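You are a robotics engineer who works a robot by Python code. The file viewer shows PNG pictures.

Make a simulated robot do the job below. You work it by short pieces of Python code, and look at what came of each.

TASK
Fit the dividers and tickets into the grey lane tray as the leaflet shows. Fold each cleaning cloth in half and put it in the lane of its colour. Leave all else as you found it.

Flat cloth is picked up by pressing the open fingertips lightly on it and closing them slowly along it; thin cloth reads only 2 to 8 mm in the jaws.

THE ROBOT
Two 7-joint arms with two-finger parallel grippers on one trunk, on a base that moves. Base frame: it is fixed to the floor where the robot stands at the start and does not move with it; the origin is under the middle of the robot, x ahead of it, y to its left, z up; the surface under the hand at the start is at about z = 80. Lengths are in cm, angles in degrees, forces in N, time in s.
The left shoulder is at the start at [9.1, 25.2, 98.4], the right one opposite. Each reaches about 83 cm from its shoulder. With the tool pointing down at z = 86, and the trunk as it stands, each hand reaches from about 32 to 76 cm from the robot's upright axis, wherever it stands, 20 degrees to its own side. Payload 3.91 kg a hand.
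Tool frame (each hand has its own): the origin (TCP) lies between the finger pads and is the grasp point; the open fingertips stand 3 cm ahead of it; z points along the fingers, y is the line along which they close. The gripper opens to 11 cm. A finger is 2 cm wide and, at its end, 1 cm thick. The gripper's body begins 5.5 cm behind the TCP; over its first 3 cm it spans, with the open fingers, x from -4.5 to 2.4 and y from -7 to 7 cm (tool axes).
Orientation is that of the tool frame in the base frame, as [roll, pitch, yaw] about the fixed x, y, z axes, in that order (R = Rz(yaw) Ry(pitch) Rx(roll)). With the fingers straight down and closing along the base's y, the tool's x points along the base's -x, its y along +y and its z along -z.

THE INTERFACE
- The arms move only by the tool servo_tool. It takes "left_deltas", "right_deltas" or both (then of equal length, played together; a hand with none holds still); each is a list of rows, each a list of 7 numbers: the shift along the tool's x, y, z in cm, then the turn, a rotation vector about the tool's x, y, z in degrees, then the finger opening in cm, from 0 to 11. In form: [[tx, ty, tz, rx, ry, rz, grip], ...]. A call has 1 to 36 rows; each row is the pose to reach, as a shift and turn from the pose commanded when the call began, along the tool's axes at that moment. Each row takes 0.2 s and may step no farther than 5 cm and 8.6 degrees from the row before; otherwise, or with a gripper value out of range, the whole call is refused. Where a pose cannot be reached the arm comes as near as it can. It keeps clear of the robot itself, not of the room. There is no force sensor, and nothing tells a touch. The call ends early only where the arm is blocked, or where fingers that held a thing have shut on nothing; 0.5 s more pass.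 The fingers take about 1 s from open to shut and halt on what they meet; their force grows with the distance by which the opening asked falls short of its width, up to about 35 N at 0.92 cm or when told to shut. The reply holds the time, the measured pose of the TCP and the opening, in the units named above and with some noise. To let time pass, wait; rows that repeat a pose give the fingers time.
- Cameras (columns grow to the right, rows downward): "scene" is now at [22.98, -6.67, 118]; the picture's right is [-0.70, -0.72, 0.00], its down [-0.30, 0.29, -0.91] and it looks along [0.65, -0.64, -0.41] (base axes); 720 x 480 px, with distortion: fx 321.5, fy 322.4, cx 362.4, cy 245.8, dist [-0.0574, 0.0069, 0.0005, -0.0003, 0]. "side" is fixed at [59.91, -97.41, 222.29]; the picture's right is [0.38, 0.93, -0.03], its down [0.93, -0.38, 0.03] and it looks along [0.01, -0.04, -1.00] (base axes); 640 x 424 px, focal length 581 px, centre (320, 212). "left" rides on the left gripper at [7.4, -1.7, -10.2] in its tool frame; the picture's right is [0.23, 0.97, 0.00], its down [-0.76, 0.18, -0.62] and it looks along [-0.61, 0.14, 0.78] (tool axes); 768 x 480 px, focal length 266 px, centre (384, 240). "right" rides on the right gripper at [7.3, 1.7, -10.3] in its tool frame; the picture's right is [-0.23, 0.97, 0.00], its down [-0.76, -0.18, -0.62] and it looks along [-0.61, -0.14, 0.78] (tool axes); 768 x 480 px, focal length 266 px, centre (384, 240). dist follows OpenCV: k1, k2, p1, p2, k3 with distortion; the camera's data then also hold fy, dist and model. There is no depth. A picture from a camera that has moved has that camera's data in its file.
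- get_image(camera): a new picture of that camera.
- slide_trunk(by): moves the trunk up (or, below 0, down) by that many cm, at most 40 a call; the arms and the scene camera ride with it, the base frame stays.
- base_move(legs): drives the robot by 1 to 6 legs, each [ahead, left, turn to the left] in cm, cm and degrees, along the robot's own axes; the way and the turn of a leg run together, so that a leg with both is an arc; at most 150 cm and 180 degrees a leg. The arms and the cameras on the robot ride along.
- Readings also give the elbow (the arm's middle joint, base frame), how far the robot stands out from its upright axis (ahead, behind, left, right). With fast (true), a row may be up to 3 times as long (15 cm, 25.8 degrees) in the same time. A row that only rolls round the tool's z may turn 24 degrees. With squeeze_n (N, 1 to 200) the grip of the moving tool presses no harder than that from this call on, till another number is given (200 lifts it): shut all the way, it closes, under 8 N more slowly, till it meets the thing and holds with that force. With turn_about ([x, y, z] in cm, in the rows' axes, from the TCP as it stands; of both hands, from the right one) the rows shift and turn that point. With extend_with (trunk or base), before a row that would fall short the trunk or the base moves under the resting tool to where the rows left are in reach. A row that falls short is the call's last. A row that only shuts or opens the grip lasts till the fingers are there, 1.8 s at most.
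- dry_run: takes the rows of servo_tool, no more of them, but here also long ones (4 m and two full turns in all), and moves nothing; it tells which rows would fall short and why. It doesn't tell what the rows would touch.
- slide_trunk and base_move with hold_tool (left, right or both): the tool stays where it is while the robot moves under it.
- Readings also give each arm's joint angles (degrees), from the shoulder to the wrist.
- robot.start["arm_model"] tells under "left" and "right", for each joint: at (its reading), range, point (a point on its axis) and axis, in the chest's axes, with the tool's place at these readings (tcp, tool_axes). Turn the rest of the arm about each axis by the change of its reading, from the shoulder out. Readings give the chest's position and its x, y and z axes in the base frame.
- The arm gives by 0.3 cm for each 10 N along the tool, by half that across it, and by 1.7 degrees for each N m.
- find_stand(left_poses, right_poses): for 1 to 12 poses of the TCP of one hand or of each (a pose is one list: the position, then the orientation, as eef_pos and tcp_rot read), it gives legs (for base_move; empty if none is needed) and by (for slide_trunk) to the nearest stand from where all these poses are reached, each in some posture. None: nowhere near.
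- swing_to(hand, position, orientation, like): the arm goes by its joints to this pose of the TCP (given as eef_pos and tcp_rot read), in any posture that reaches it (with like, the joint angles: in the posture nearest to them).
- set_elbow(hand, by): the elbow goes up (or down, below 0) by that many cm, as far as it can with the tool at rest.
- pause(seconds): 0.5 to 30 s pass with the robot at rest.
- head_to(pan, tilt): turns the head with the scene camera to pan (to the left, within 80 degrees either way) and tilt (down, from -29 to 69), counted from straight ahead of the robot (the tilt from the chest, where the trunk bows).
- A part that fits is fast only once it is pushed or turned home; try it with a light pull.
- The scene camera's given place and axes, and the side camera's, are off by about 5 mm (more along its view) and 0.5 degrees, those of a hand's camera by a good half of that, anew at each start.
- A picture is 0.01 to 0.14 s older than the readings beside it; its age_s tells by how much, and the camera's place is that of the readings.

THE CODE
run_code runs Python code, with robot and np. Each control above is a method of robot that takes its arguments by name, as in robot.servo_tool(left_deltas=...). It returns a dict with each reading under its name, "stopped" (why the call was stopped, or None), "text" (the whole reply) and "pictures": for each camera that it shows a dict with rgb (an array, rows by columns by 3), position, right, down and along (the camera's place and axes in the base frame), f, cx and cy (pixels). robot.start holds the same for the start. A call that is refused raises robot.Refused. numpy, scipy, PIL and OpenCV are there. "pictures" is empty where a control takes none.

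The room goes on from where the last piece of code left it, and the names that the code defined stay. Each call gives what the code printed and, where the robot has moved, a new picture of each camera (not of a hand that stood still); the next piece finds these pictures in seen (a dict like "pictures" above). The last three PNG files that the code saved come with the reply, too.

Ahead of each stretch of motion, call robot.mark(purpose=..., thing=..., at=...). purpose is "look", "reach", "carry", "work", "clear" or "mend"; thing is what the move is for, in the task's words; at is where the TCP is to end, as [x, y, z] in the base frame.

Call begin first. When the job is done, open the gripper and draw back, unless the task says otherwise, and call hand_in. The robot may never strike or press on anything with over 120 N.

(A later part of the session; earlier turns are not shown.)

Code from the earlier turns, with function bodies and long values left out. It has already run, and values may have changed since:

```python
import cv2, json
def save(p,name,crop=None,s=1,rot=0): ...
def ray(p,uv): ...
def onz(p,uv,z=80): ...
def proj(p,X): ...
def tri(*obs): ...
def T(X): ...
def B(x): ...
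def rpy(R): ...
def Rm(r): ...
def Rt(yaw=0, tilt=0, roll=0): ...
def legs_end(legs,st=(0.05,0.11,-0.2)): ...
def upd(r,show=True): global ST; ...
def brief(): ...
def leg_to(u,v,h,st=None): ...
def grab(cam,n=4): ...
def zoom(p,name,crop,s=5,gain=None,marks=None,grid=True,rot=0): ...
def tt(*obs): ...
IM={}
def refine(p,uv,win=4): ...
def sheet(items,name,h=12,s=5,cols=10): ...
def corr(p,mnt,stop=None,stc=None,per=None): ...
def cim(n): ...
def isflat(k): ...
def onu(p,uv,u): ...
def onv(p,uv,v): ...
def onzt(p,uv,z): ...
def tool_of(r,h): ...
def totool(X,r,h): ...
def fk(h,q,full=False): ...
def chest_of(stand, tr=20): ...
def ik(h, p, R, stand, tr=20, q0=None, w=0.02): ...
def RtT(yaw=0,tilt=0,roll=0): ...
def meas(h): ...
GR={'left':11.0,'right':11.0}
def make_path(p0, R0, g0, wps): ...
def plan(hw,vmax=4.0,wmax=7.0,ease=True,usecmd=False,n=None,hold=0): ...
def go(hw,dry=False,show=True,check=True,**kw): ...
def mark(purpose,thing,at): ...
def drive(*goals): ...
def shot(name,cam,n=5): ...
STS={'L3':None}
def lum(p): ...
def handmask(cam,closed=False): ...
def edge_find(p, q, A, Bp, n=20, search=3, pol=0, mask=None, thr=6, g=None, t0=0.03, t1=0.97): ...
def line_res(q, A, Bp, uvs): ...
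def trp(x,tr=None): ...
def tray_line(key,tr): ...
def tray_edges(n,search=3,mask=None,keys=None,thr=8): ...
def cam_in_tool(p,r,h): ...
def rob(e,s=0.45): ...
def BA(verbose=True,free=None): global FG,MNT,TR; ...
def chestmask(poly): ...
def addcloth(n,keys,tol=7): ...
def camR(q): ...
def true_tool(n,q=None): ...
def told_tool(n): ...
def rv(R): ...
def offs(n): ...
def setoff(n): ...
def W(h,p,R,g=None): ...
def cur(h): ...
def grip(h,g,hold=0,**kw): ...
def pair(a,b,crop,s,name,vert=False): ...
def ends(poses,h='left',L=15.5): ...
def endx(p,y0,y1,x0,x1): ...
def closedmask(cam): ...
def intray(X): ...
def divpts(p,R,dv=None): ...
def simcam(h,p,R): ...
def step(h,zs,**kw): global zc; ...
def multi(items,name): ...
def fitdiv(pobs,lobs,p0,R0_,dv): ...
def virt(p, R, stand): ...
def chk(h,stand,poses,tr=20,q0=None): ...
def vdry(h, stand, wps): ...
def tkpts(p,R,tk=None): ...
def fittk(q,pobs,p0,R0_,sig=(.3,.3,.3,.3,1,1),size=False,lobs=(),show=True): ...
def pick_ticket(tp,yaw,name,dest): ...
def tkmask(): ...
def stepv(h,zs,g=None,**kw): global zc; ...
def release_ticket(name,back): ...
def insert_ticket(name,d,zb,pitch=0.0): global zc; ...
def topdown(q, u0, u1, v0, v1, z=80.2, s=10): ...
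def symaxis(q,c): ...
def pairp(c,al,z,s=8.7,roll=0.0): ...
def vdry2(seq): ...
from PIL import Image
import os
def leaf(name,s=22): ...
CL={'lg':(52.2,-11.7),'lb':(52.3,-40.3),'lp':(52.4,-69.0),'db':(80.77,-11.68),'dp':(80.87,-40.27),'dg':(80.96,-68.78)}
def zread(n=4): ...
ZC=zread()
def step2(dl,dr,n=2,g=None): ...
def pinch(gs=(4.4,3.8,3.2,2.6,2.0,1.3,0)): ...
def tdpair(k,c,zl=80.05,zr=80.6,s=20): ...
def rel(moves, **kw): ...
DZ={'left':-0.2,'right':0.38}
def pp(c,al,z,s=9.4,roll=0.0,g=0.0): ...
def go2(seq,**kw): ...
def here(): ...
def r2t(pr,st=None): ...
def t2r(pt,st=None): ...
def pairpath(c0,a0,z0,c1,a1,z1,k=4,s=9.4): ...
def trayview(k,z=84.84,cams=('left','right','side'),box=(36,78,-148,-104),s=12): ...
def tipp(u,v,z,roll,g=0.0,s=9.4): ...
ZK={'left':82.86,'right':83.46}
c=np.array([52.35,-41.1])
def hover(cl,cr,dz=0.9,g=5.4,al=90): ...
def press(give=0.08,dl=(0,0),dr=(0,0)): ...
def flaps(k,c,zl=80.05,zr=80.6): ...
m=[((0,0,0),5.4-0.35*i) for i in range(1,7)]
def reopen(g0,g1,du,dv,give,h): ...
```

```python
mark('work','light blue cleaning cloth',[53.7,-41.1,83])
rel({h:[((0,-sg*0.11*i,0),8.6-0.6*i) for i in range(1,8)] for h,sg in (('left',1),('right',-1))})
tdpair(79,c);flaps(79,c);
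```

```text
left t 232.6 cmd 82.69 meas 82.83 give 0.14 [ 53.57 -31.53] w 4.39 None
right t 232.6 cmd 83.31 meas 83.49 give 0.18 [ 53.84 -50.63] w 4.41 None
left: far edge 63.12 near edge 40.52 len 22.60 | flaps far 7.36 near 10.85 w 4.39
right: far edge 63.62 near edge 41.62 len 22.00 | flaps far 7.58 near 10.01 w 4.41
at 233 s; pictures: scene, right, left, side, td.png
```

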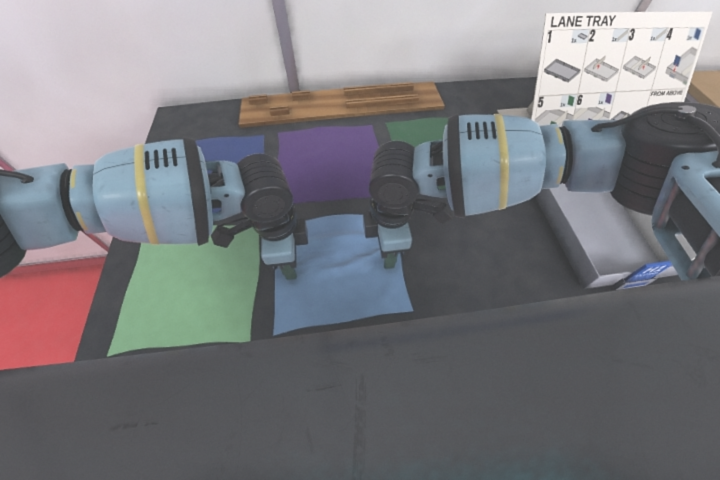

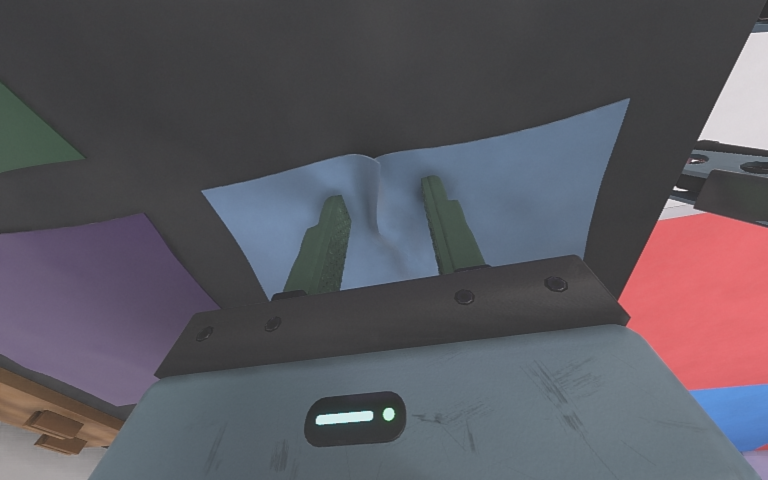

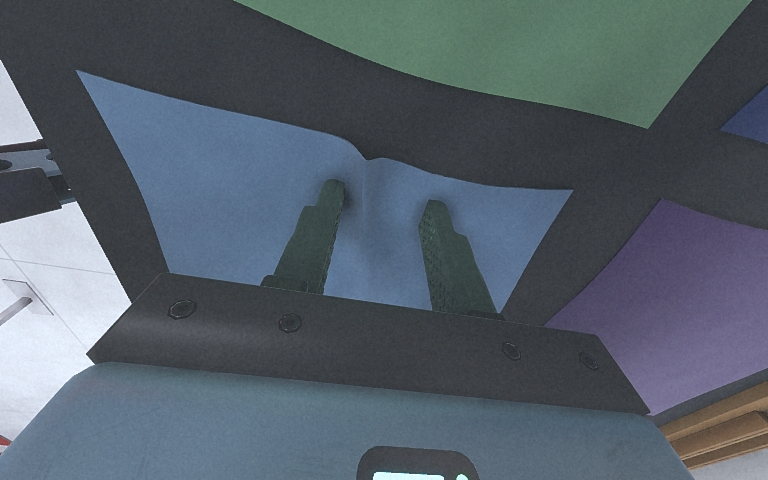

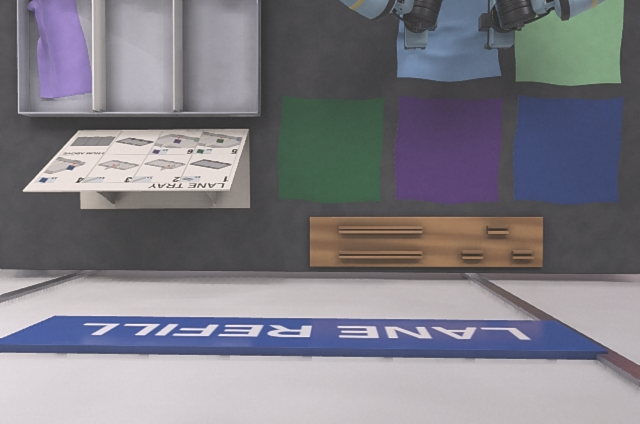

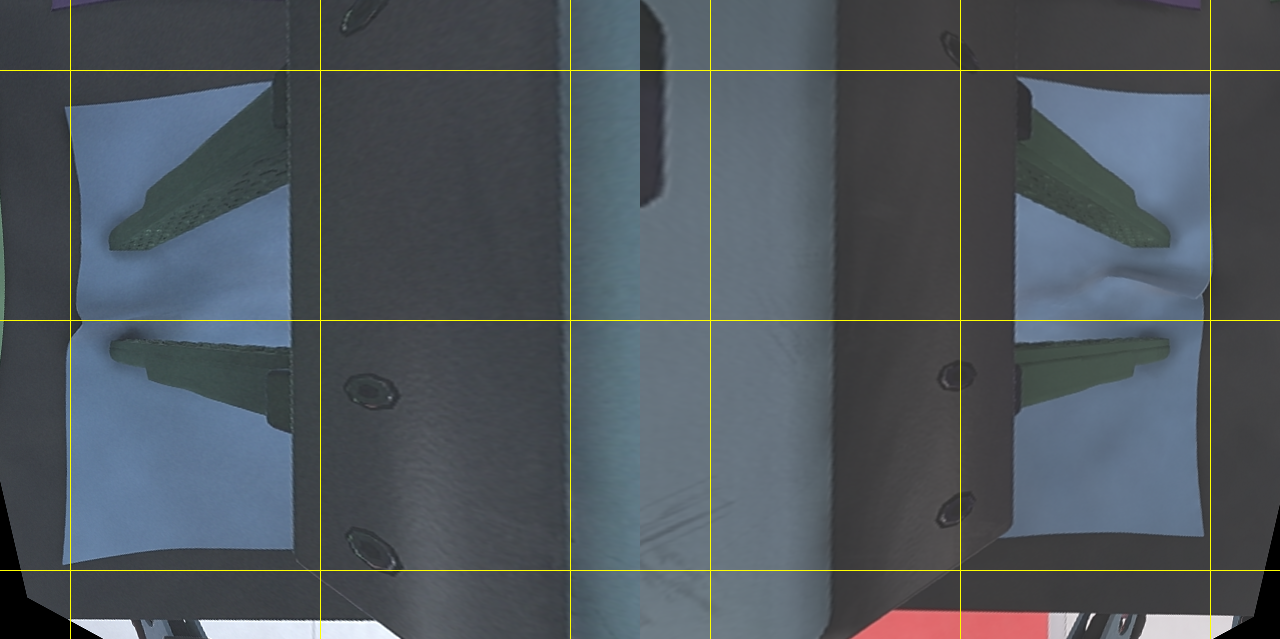

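```python
gs=[3.8,3.2,2.6,2.0,1.3,0,0]
rel({'left':[((-0.15*min(i+1,6),0,0),g) for i,g in enumerate(gs)],'right':[((-0.12*min(i+1,6),0,0),g) for i,g in enumerate(gs)]})
tdpair(80,c);flaps(80,c);
zoom(IM['L80'][0],'/tmp/a.png',(290,130,480,300),4,'auto');zoom(IM['R80'][0],'/tmp/b.png',(290,130,480,300),4,'auto')
Image.fromarray(np.hstack([np.array(Image.open('/tmp/a.png')),np.array(Image.open('/tmp/b.png'))])).save('/tmp/a.png');os.remove('/tmp/b.png')
```

```text
left t 234.6 cmd 82.69 meas 82.84 give 0.15 [ 52.68 -31.74] w 0.42 None
right t 234.6 cmd 83.31 meas 83.52 give 0.21 [ 53.22 -50.45] w 0.99 None
left: far edge 62.17 near edge 41.67 len 20.50 | flaps far 9.28 near 10.80 w 0.42
right: far edge 61.77 near edge 42.72 len 19.05 | flaps far 8.06 near 10.00 w 0.99
at 235 s; pictures: scene, right, left, side, td.png, a.png
```

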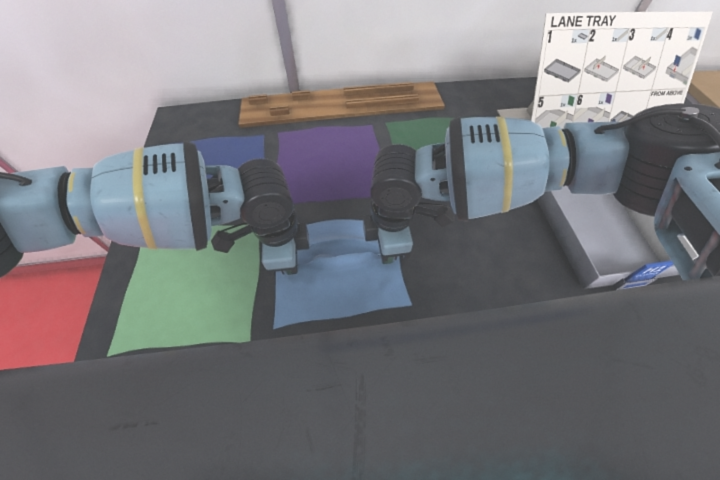

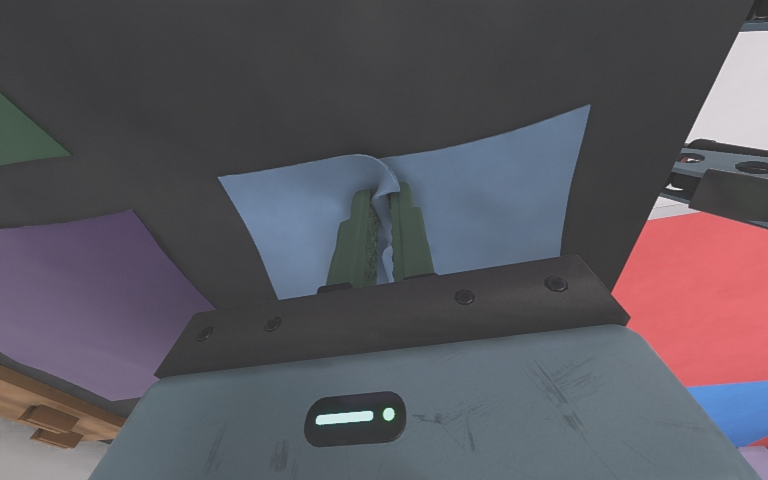

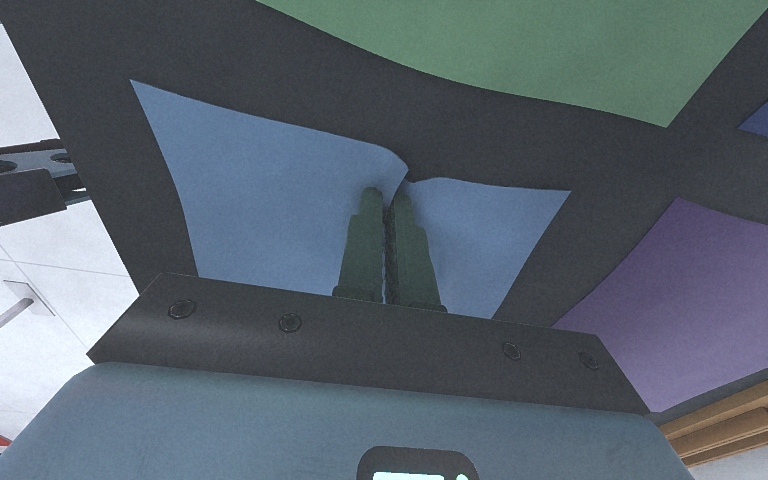

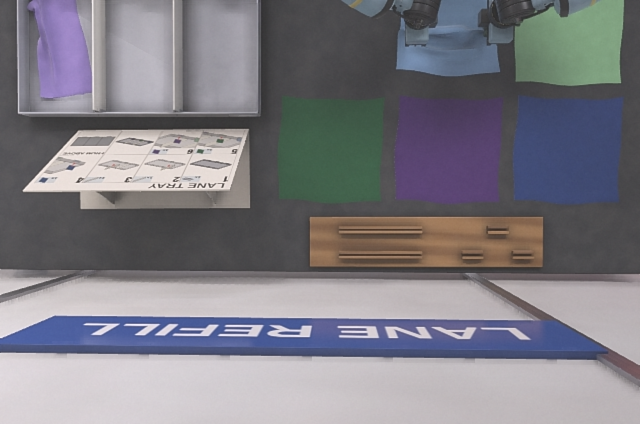

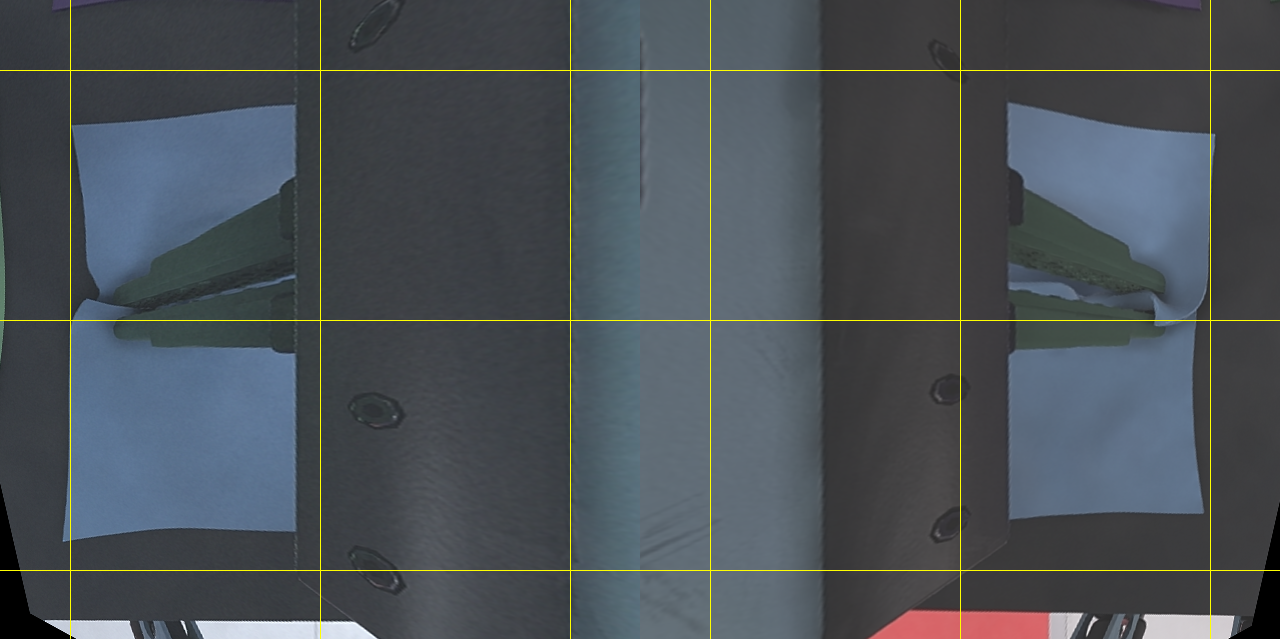

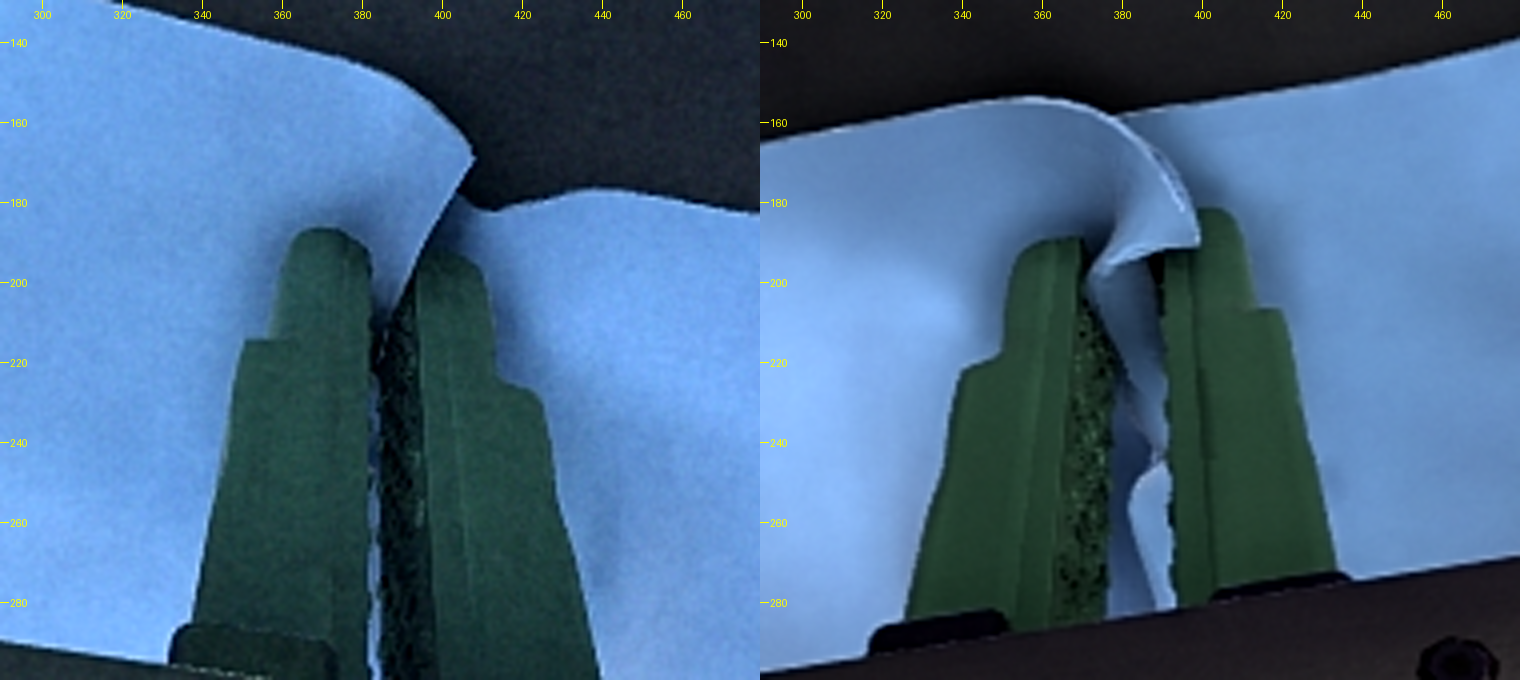

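```python
def lift_turn(stand,top,thing,dry=True,zmid=96,back=0.0):
    pl,pr=meas('left')[0],meas('right')[0];c0=(pl+pr)[:2]/2;s0=np.linalg.norm((pl-pr)[:2])/2;a0=np.degrees(np.arctan2(pl[1]-pr[1],pl[0]-pr[0]))
    s=s0-0.1;c1=r2t(t2r(top,stand));a1=here()[2]-stand[2]
    first={h:(meas(h)[0]+[0,0,5],meas(h)[1],0.0) for h in ('left','right')}
    seq=[first,pp(c0-[back,0],a0,zmid,s)]+[pp((c0-[back,0])*(1-f)+c1*f,a0+(a1-a0)*f,zmid+(105-zmid)*min(1,1.6*f),s) for f in (0.25,0.5,0.75,1)]
    mark('carry',thing,[top[0],top[1]-11,84.3])
    if dry:
        rows,_=plan({h:[x[h] for x in seq] for h in ('left','right')},vmax=2.4,wmax=5)
        t=robot.dry_run(left_deltas=rows['left'],right_deltas=rows['right'])['text'];print(len(rows['left']),t)
        if 'every row is in reach' not in t: return None
    go2(seq,vmax=2.4,wmax=5);return s
stand=(25,-70,-45);top=np.array([57.3,-89.4])
SP=lift_turn(stand,top,'light blue cleaning cloth');print(SP)
```

```text
18 every row is in reach
t 238.6 stopped None base uvh [  7.57 -40.88   0.5 ] chest [ 10.52 -40.73 119.38] out [49.0, 28.0, 51.0, 33.0] trunk [-44.5, 6.9]
  left [ 50.6  -24.68 104.62] z [-0.   -0.01 -1.  ] y [ 0.71 -0.7   0.  ] w 0.23 q [121.2, 40.4, -92.9, 114.2, 98.5, -89.8, -61.3] elb [ 38.97   3.98 123.11]
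  right [ 37.53 -37.9  105.15] z [-0.  0. -1.] y [-0.71  0.7   0.  ] w 0.97 q [124.6, 8.9, -90.8, 118.5, 102.3, -84.8, 64.3] elb [ 45.01 -67.8  126.2 ]
   left 18 rows; err [ 0.06  0.16 -0.18] [-0.43  0.14  0.  ]
   right 18 rows; err [-0.03  0.14 -0.23] [ 0.07  0.21 -0.3 ]
9.258238349176626
at 239 s; pictures: scene, right, left, side
```

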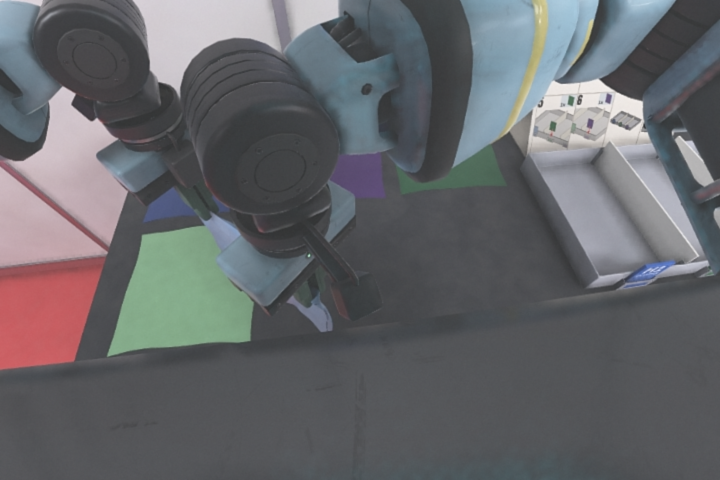

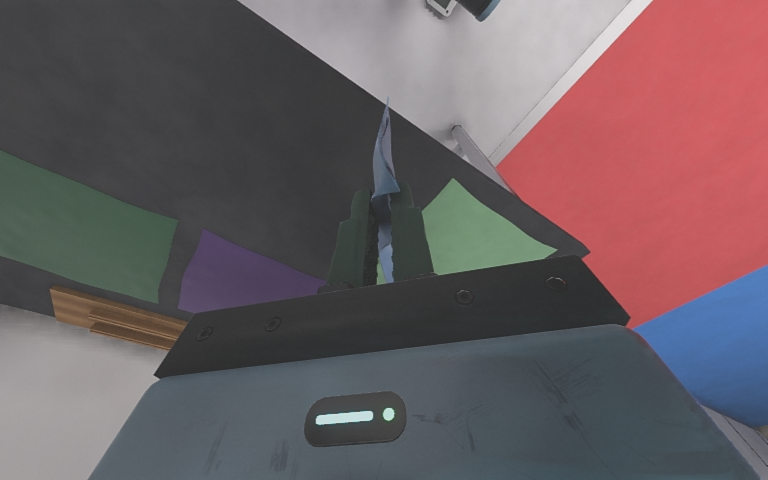

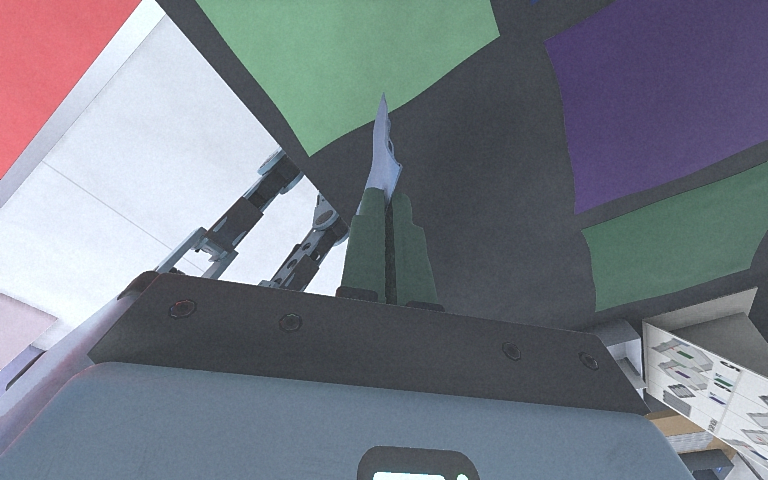

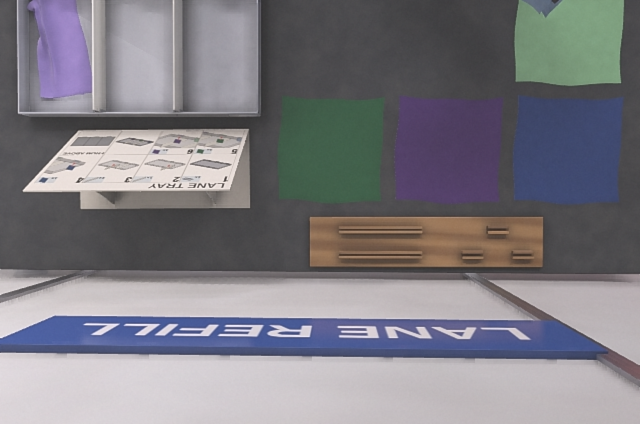

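```python
drive(stand)
trayview(81,cams=('left','right'),box=(36,78,-112,-80),s=16)
```

```text
t 242.0 stopped None base uvh [ 24.31 -69.91 -45.3 ] chest [ 26.8  -71.78 119.41] out [49.0, 28.0, 51.0, 33.0] trunk [-44.5, 6.9]
  left [ 66.28 -89.32 104.66] z [-0.01 -0.01 -1.  ] y [-0.   -1.    0.01] w 0.23 q [121.1, 40.4, -92.9, 114.2, 98.5, -89.8, -61.3] elb [ 78.71 -61.05 123.1 ]
  right [ 47.72 -89.19 105.22] z [-0. -0. -1.] y [ 0.01  1.   -0.  ] w 0.86 q [124.7, 8.8, -90.8, 118.5, 102.3, -84.9, 64.4] elb [  31.62 -115.51  126.3 ]
at 245 s; pictures: scene, right, left, side, td.png
```

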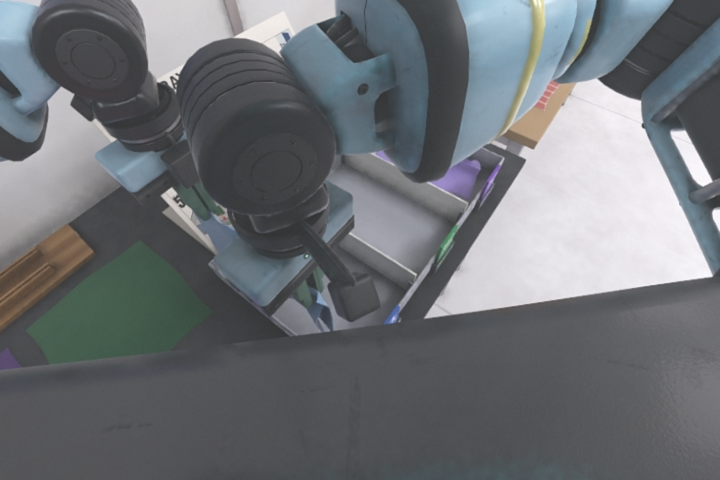

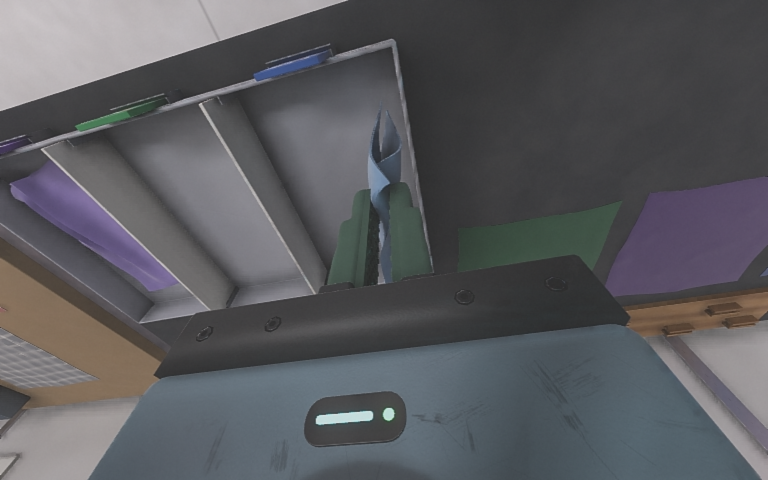

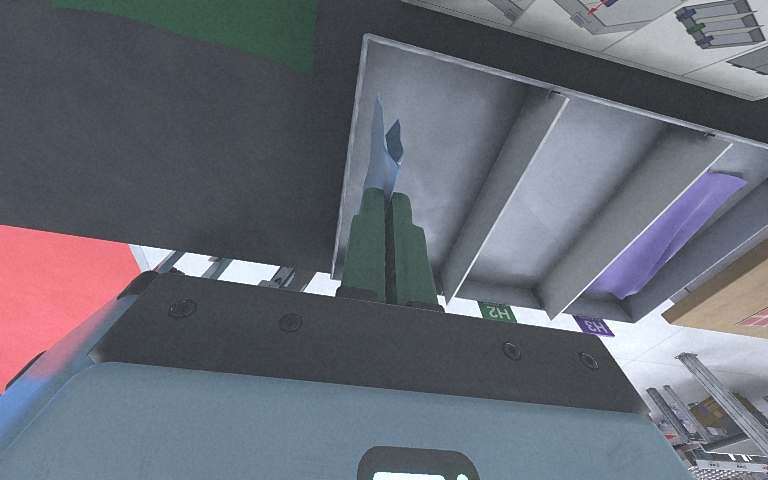

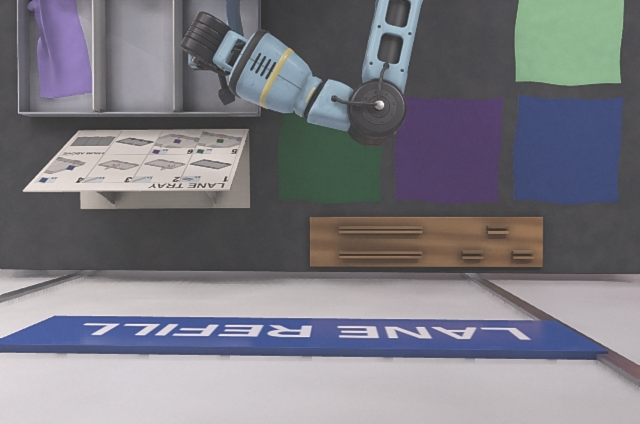

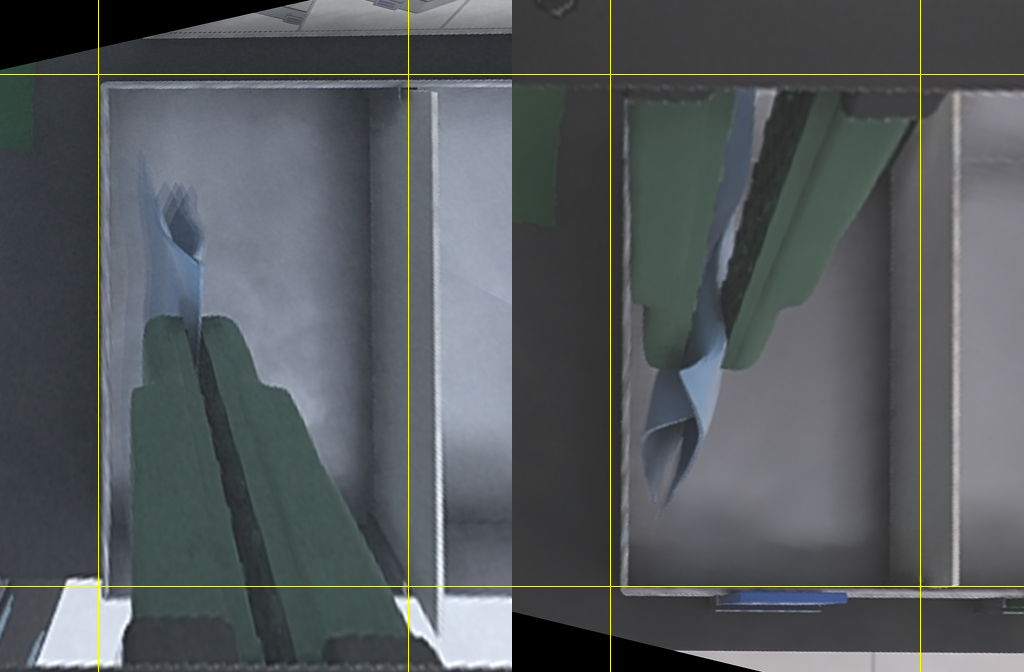

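```python
DV={'left':np.array([-0.5,-0.2,0]),'right':np.array([-0.55,-0.65,0])}
def lay(v0,zf=80.4,u=57.3,L=11.0):
    # v0: where the free edges touch down; the tips end L further right
    seq=[tipp(u,v0-0.6,zf+16.6,0,s=SP),tipp(u,v0,zf+11.6,0,s=SP),tipp(u,v0-0.3*L,zf+7.8,8,s=SP),tipp(u,v0-0.71*L,zf+3.5,18,s=SP),tipp(u,v0-L,zf+1.4,25,s=SP)]
    rows,_=plan({h:[x[h] for x in seq] for h in ('left','right')},vmax=1.8,wmax=3.5)
    t=robot.dry_run(left_deltas=rows['left'],right_deltas=rows['right'])['text'];print(len(rows['left']),t)
    if 'every row is in reach' in t: go2(seq,vmax=1.8,wmax=3.5)
lay(-88.9,L=11.3)
trayview(82,z=80.6,box=(38,76,-110,-82),s=16,cams=('left','right','scene'))
```

```text
17 every row is in reach
t 249.0 stopped None base uvh [ 24.61 -69.45 -45.3 ] chest [ 26.84 -72.03 119.3 ] out [64.0, 28.0, 31.0, 46.0] trunk [-44.5, 6.9]
  left [  66.17 -101.55   84.  ] z [-0.    0.42 -0.91] y [-0.   -0.91 -0.42] w 0.23 q [100.2, 0.8, -105.6, 52.0, 94.1, -95.5, -82.7] elb [ 67.17 -80.48 111.31]
  right [  47.51 -102.01   84.6 ] z [-0.    0.42 -0.91] y [0.   0.91 0.42] w 0.88 q [98.0, 30.6, -102.2, 101.8, 98.6, -63.4, 20.6] elb [  20.54 -121.97  111.01]
   left 17 rows; err [ 0.11 -0.   -0.07] [ 0.   0.2 -0.1]
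   right 17 rows; err [ 0.02 -0.01 -0.05] [ 0.1  0.1 -0.2]
at 249 s; pictures: scene, right, left, side, td.png
```

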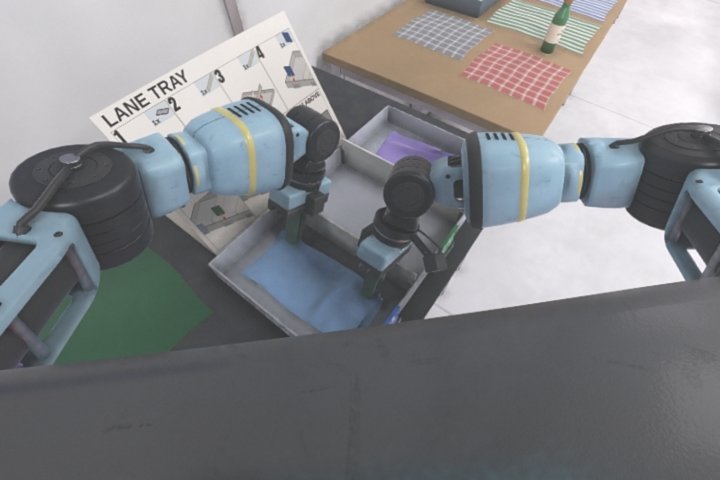

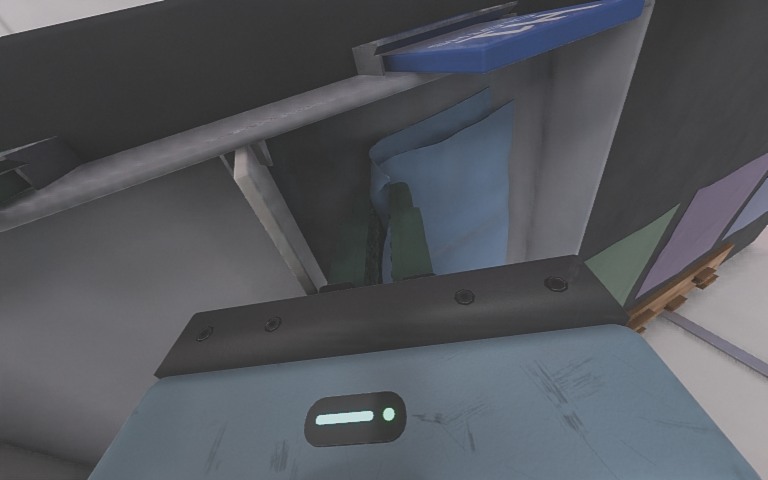

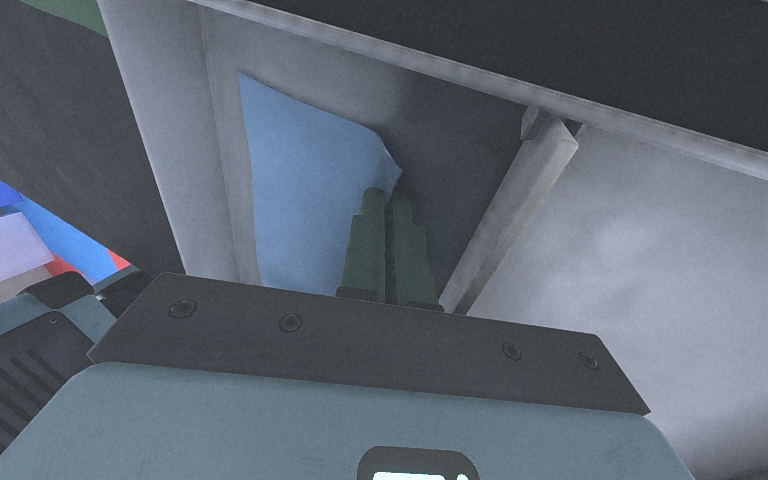

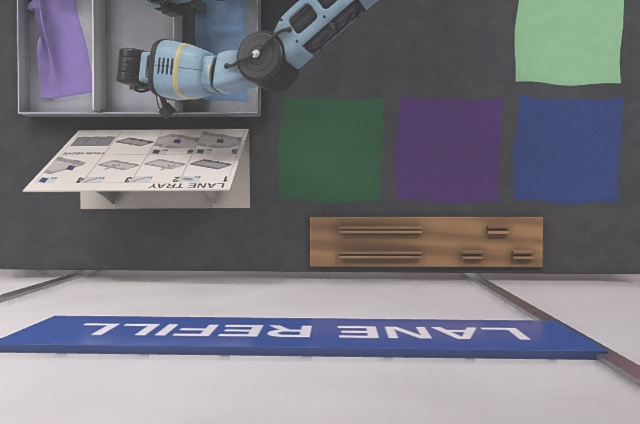

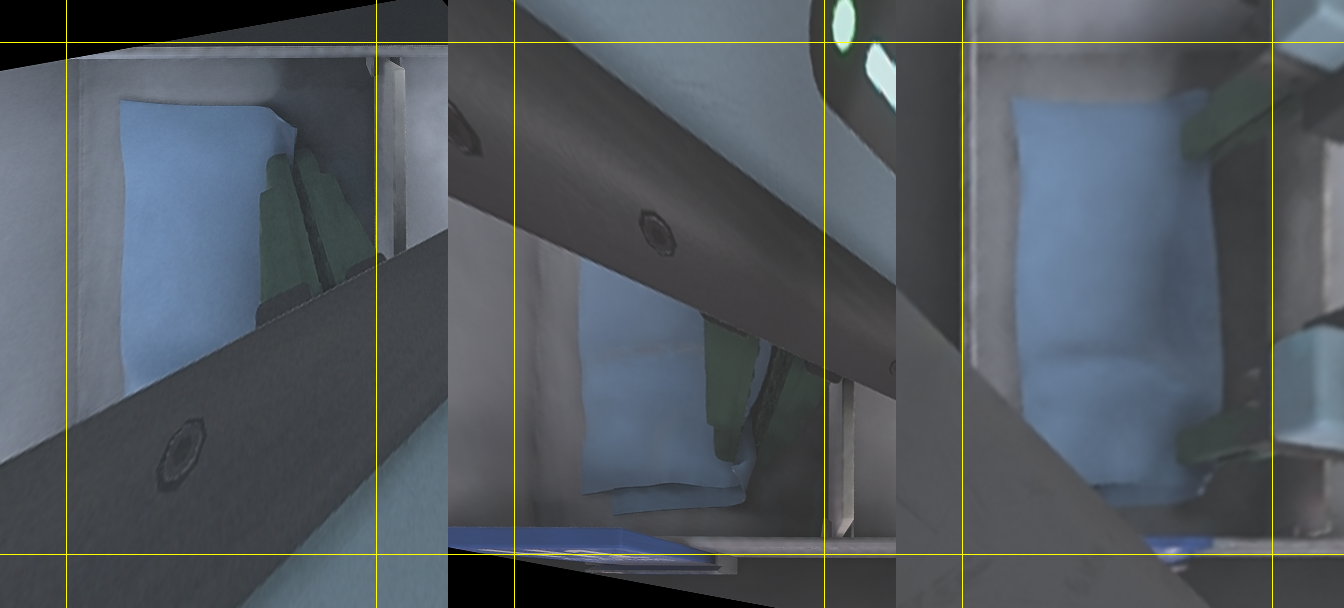

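```python
def letgo(vt,thing,zf=80.4,u=57.3,gend=8.6):
    mark('clear',thing,[u,vt+5,99.5])
    rows=[[0,0,0,0,0,0,2.2]]
    r=robot.servo_tool(left_deltas=rows,right_deltas=rows);upd(r,False);GR['left']=GR['right']=2.2
    seq=[tipp(u,vt-1.2,zf+4.6,25,2.2,s=SP),tipp(u,vt+0.3,zf+10.6,12,3.6,s=SP),tipp(u,vt+5,97,0,gend,s=SP)]
    go2(seq,vmax=2.5,wmax=5)
letgo(-100.2,'light blue cleaning cloth')
trayview(83,z=80.7,box=(38,76,-110,-82),s=16,cams=('left','right','scene'))
for h in ('left','right'): chk(h,(7,-17,0),{'pick':hover((53.6,-2),(53.6,-21.6),0)[h][:2]})
```

```text
t 252.3 stopped None base uvh [ 24.61 -69.45 -45.3 ] chest [ 26.85 -72.01 119.38] out [54.0, 28.0, 46.0, 39.0] trunk [-44.5, 6.9]
  left [ 65.98 -95.74  99.53] z [ 0.    0.01 -1.  ] y [-0.   -1.   -0.01] w 8.65 q [115.3, 29.9, -95.2, 102.2, 92.7, -86.6, -62.9] elb [ 77.29 -67.28 120.39]
  right [ 47.51 -96.12 100.03] z [ 0.    0.01 -1.  ] y [-0.    1.    0.01] w 8.65 q [121.4, 18.2, -98.8, 119.4, 95.6, -80.1, 54.7] elb [  27.41 -119.23  123.8 ]
   left 10 rows; err [-0.08 -0.34  0.01] [ 0.4 -0.1 -0.2]
   right 10 rows; err [ 0.02 -0.27 -0.07] [ 0.3 -0.2  0. ]
    pick [  98.   34. -101.  100.   75.  -74.  -21.] 0.0 0.0 elb [ 40.  24. 111.] wrist(robot) [ 47.  15. 102.] elb(robot) [ 33.  41. 111.]
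    pick [ 107.   16. -112.   91.   85.  -67.  -13.] 0.0 0.0 elb [ 45. -48. 115.] wrist(robot) [ 47.  -5. 102.] elb(robot) [ 38. -31. 115.]
at 252 s; pictures: scene, right, left, side, td.png
```

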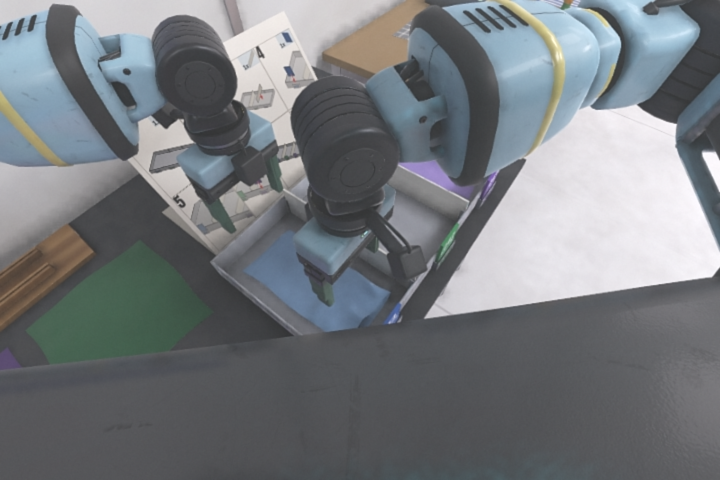

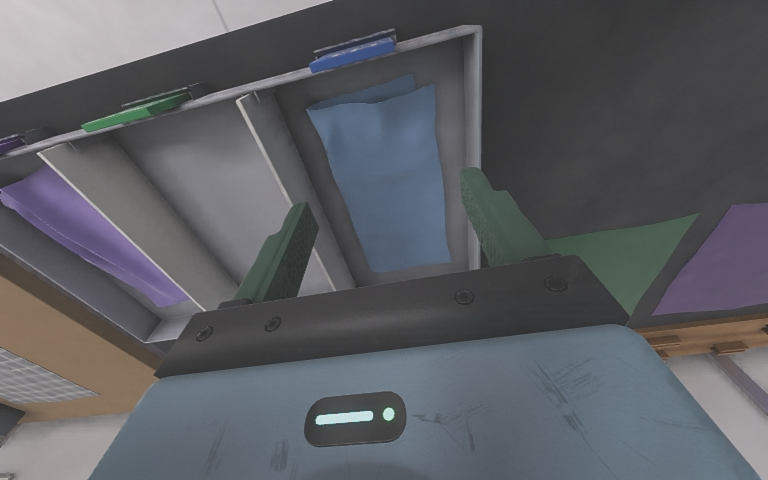

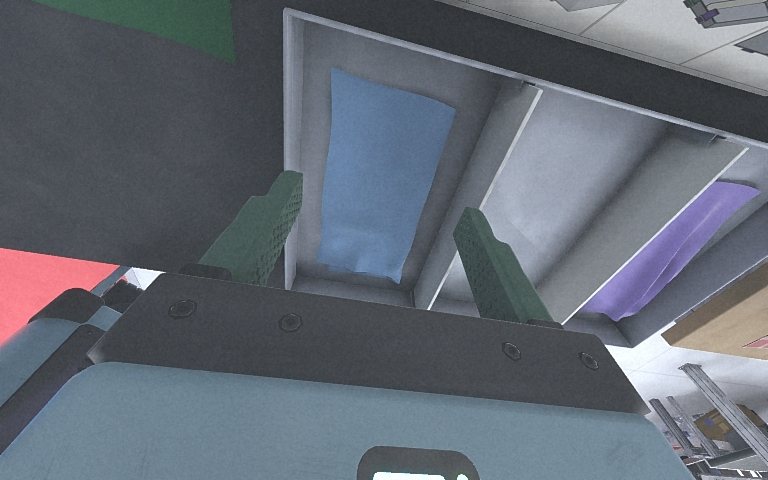

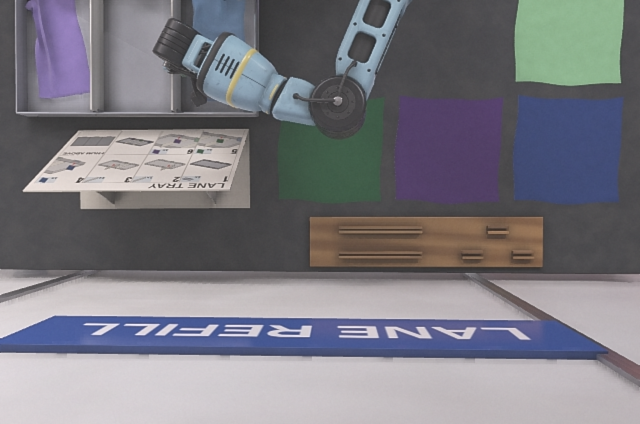

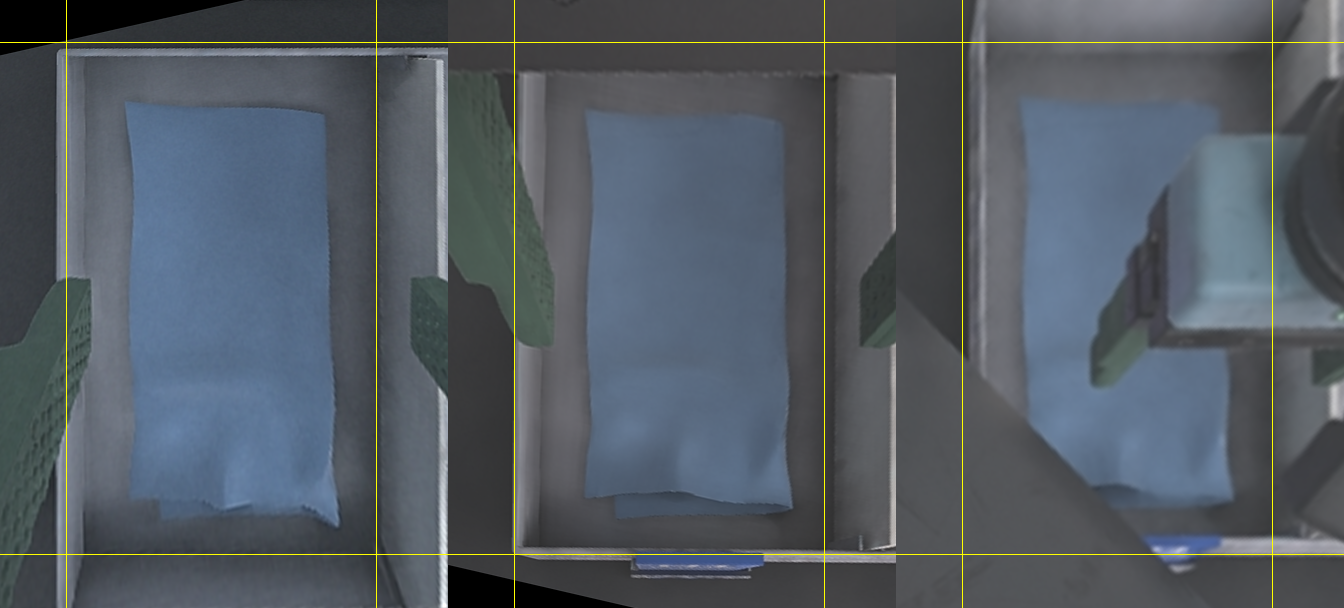

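```python
p=shot('S83','side',6);pair(IM['S63'][0],p,(5,60,275,130),3,'/tmp/a.png')
zoom(IM['L83'][0],'/tmp/b.png',(490,50,768,190),4,'auto')
zoom(IM['R83'][0],'/tmp/c.png',(20,10,500,190),3,'auto')
a=IM['S63'][0]['rgb'].mean(2);b=p['rgb'].mean(2)
for nm,(y0,y1,x0,x1) in {'right end':(60,108,8,30),'div2':(60,105,86,112),'div1':(85,105,166,190),'left end':(103,112,250,270)}.items():
    pa=np.gradient(a[y0:y1,x0-6:x1+6].mean(0));pb=np.gradient(b[y0:y1,x0-6:x1+6].mean(0));xs=np.arange(len(pa))
    ds=np.arange(-5,5,.05);e=[np.sum((np.interp(xs[6:-6]+d,xs,pb)-pa[6:-6])**2) for d in ds];print(nm,'shift px',round(ds[np.argmin(e)],2),'cm',round(ds[np.argmin(e)]*137/581,2))
```

```text
right end shift px -2.05 cm -0.48
div2 shift px -2.05 cm -0.48
div1 shift px -1.95 cm -0.46
left end shift px -4.3 cm -1.01
at 252 s; pictures: a.png, b.png, c.png
```

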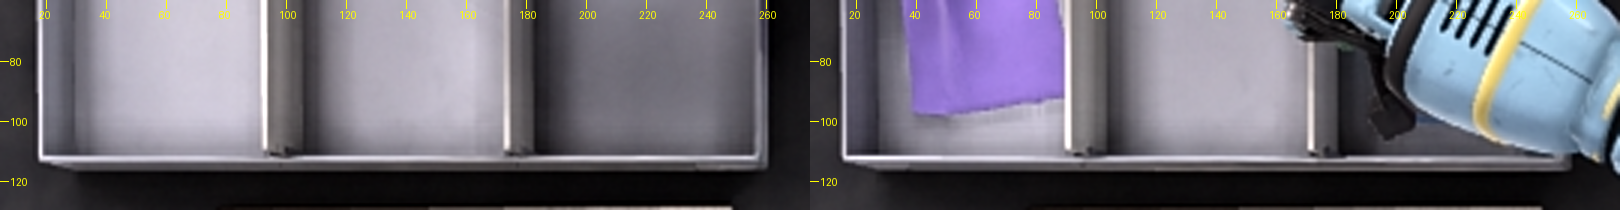

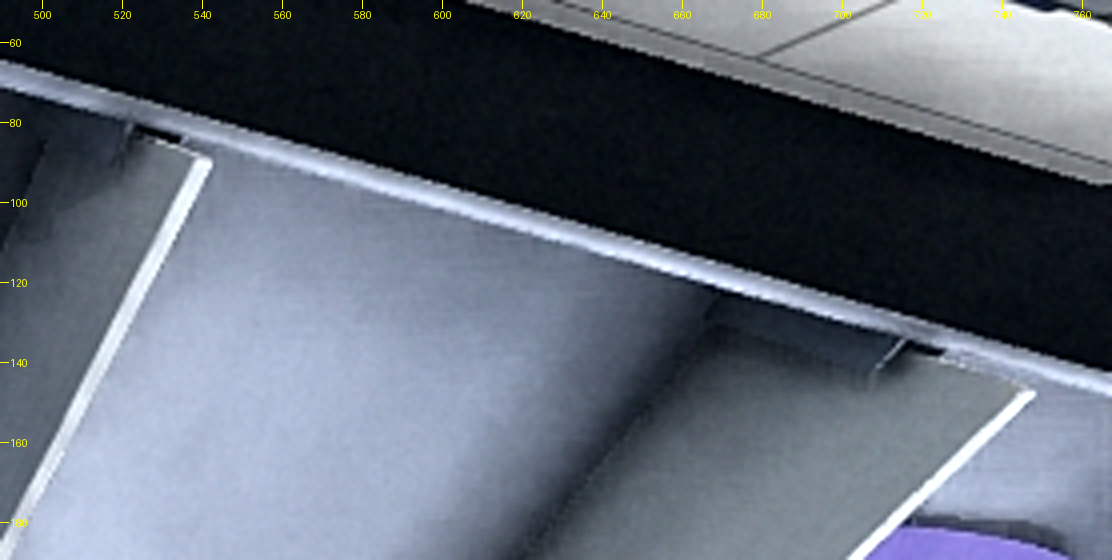

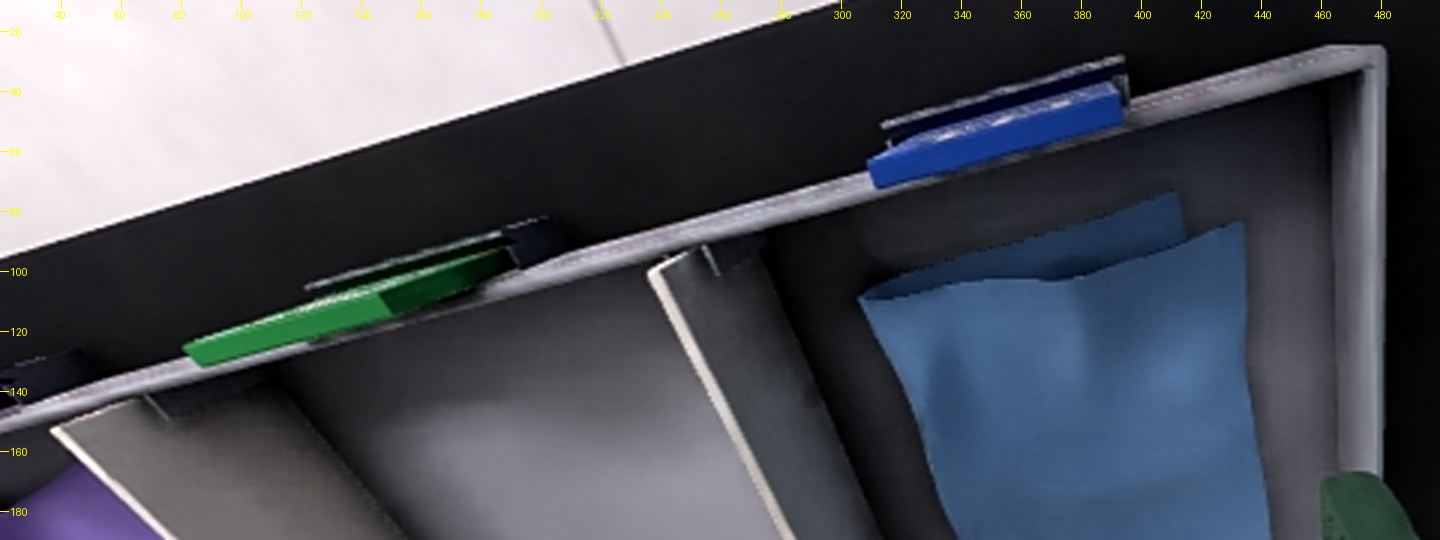

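```python
TV=-0.48
def trayview(k,z=84.84,cams=('left','right','side'),box=(36,78,-148,-104),s=12,lines=True):
    ims=[]
    for cam in cams:
        n=cam[0].upper()+str(k) if cam!='scene' else 'C'+str(k)
        shot(n,cam,4);q=cim(n);zz=z+DZ.get(cam,0)
        a,us,vs=topdown(q,*box,z=zz,s=s);a=np.ascontiguousarray(a.astype(np.uint8))
        if lines:
            for v in (-86.15,-105.5,-124.5,-143.9):
                x=int((box[3]-v-TV)*s);cv2.line(a,(x,0),(x,a.shape[0]),(255,255,0),1)
            for u in (41.35,73.35):
                y=int((box[1]-u)*s);cv2.line(a,(0,y),(a.shape[1],y),(255,255,0),1)
        ims.append(a)
    Image.fromarray(np.hstack(ims)).save('/tmp/td.png')
def clothview(k,c,s=16):
    ims=[]
    for n,cam in (('L%d'%k,'left'),('R%d'%k,'right')):
        shot(n,cam,4);a,us,vs=topdown(cim(n),c[0]-16,c[0]+16,c[1]-16,c[1]+16,z=80.2+DZ[cam],s=s);a=np.ascontiguousarray(a.astype(np.uint8))
        for d in (-12.5,0,12.5):
            y=int((16-d)*s);cv2.line(a,(0,y),(a.shape[1],y),(255,255,0),1);cv2.line(a,(y,0),(y,a.shape[0]),(255,255,0),1)
        ims.append(a)
    Image.fromarray(np.hstack(ims)).save('/tmp/td.png')
c=np.array(CL['lg'])+[0.1,-0.5]
mark('reach','light green cleaning cloth',[c[0],c[1],83])
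drive((7,-17,0))
clothview(84,c)
```

```text
t 257.0 stopped None base uvh [  7.47 -17.29  -0.4 ] chest [ 10.36 -17.52 119.36] out [54.0, 28.0, 46.0, 39.0] trunk [-44.5, 6.9]
  left [54.79 -6.58 99.5 ] z [-0.    0.01 -1.  ] y [ 0.71 -0.71 -0.01] w 8.65 q [115.3, 29.9, -95.2, 102.2, 92.7, -86.6, -62.9] elb [ 42.6   21.52 120.39]
  right [ 42.01 -19.95 100.03] z [-0.    0.01 -1.  ] y [-0.71  0.71  0.01] w 8.65 q [121.4, 18.3, -98.8, 119.4, 95.6, -80.1, 54.7] elb [ 44.2  -50.49 123.82]
at 257 s; pictures: scene, right, left, side, td.png
```

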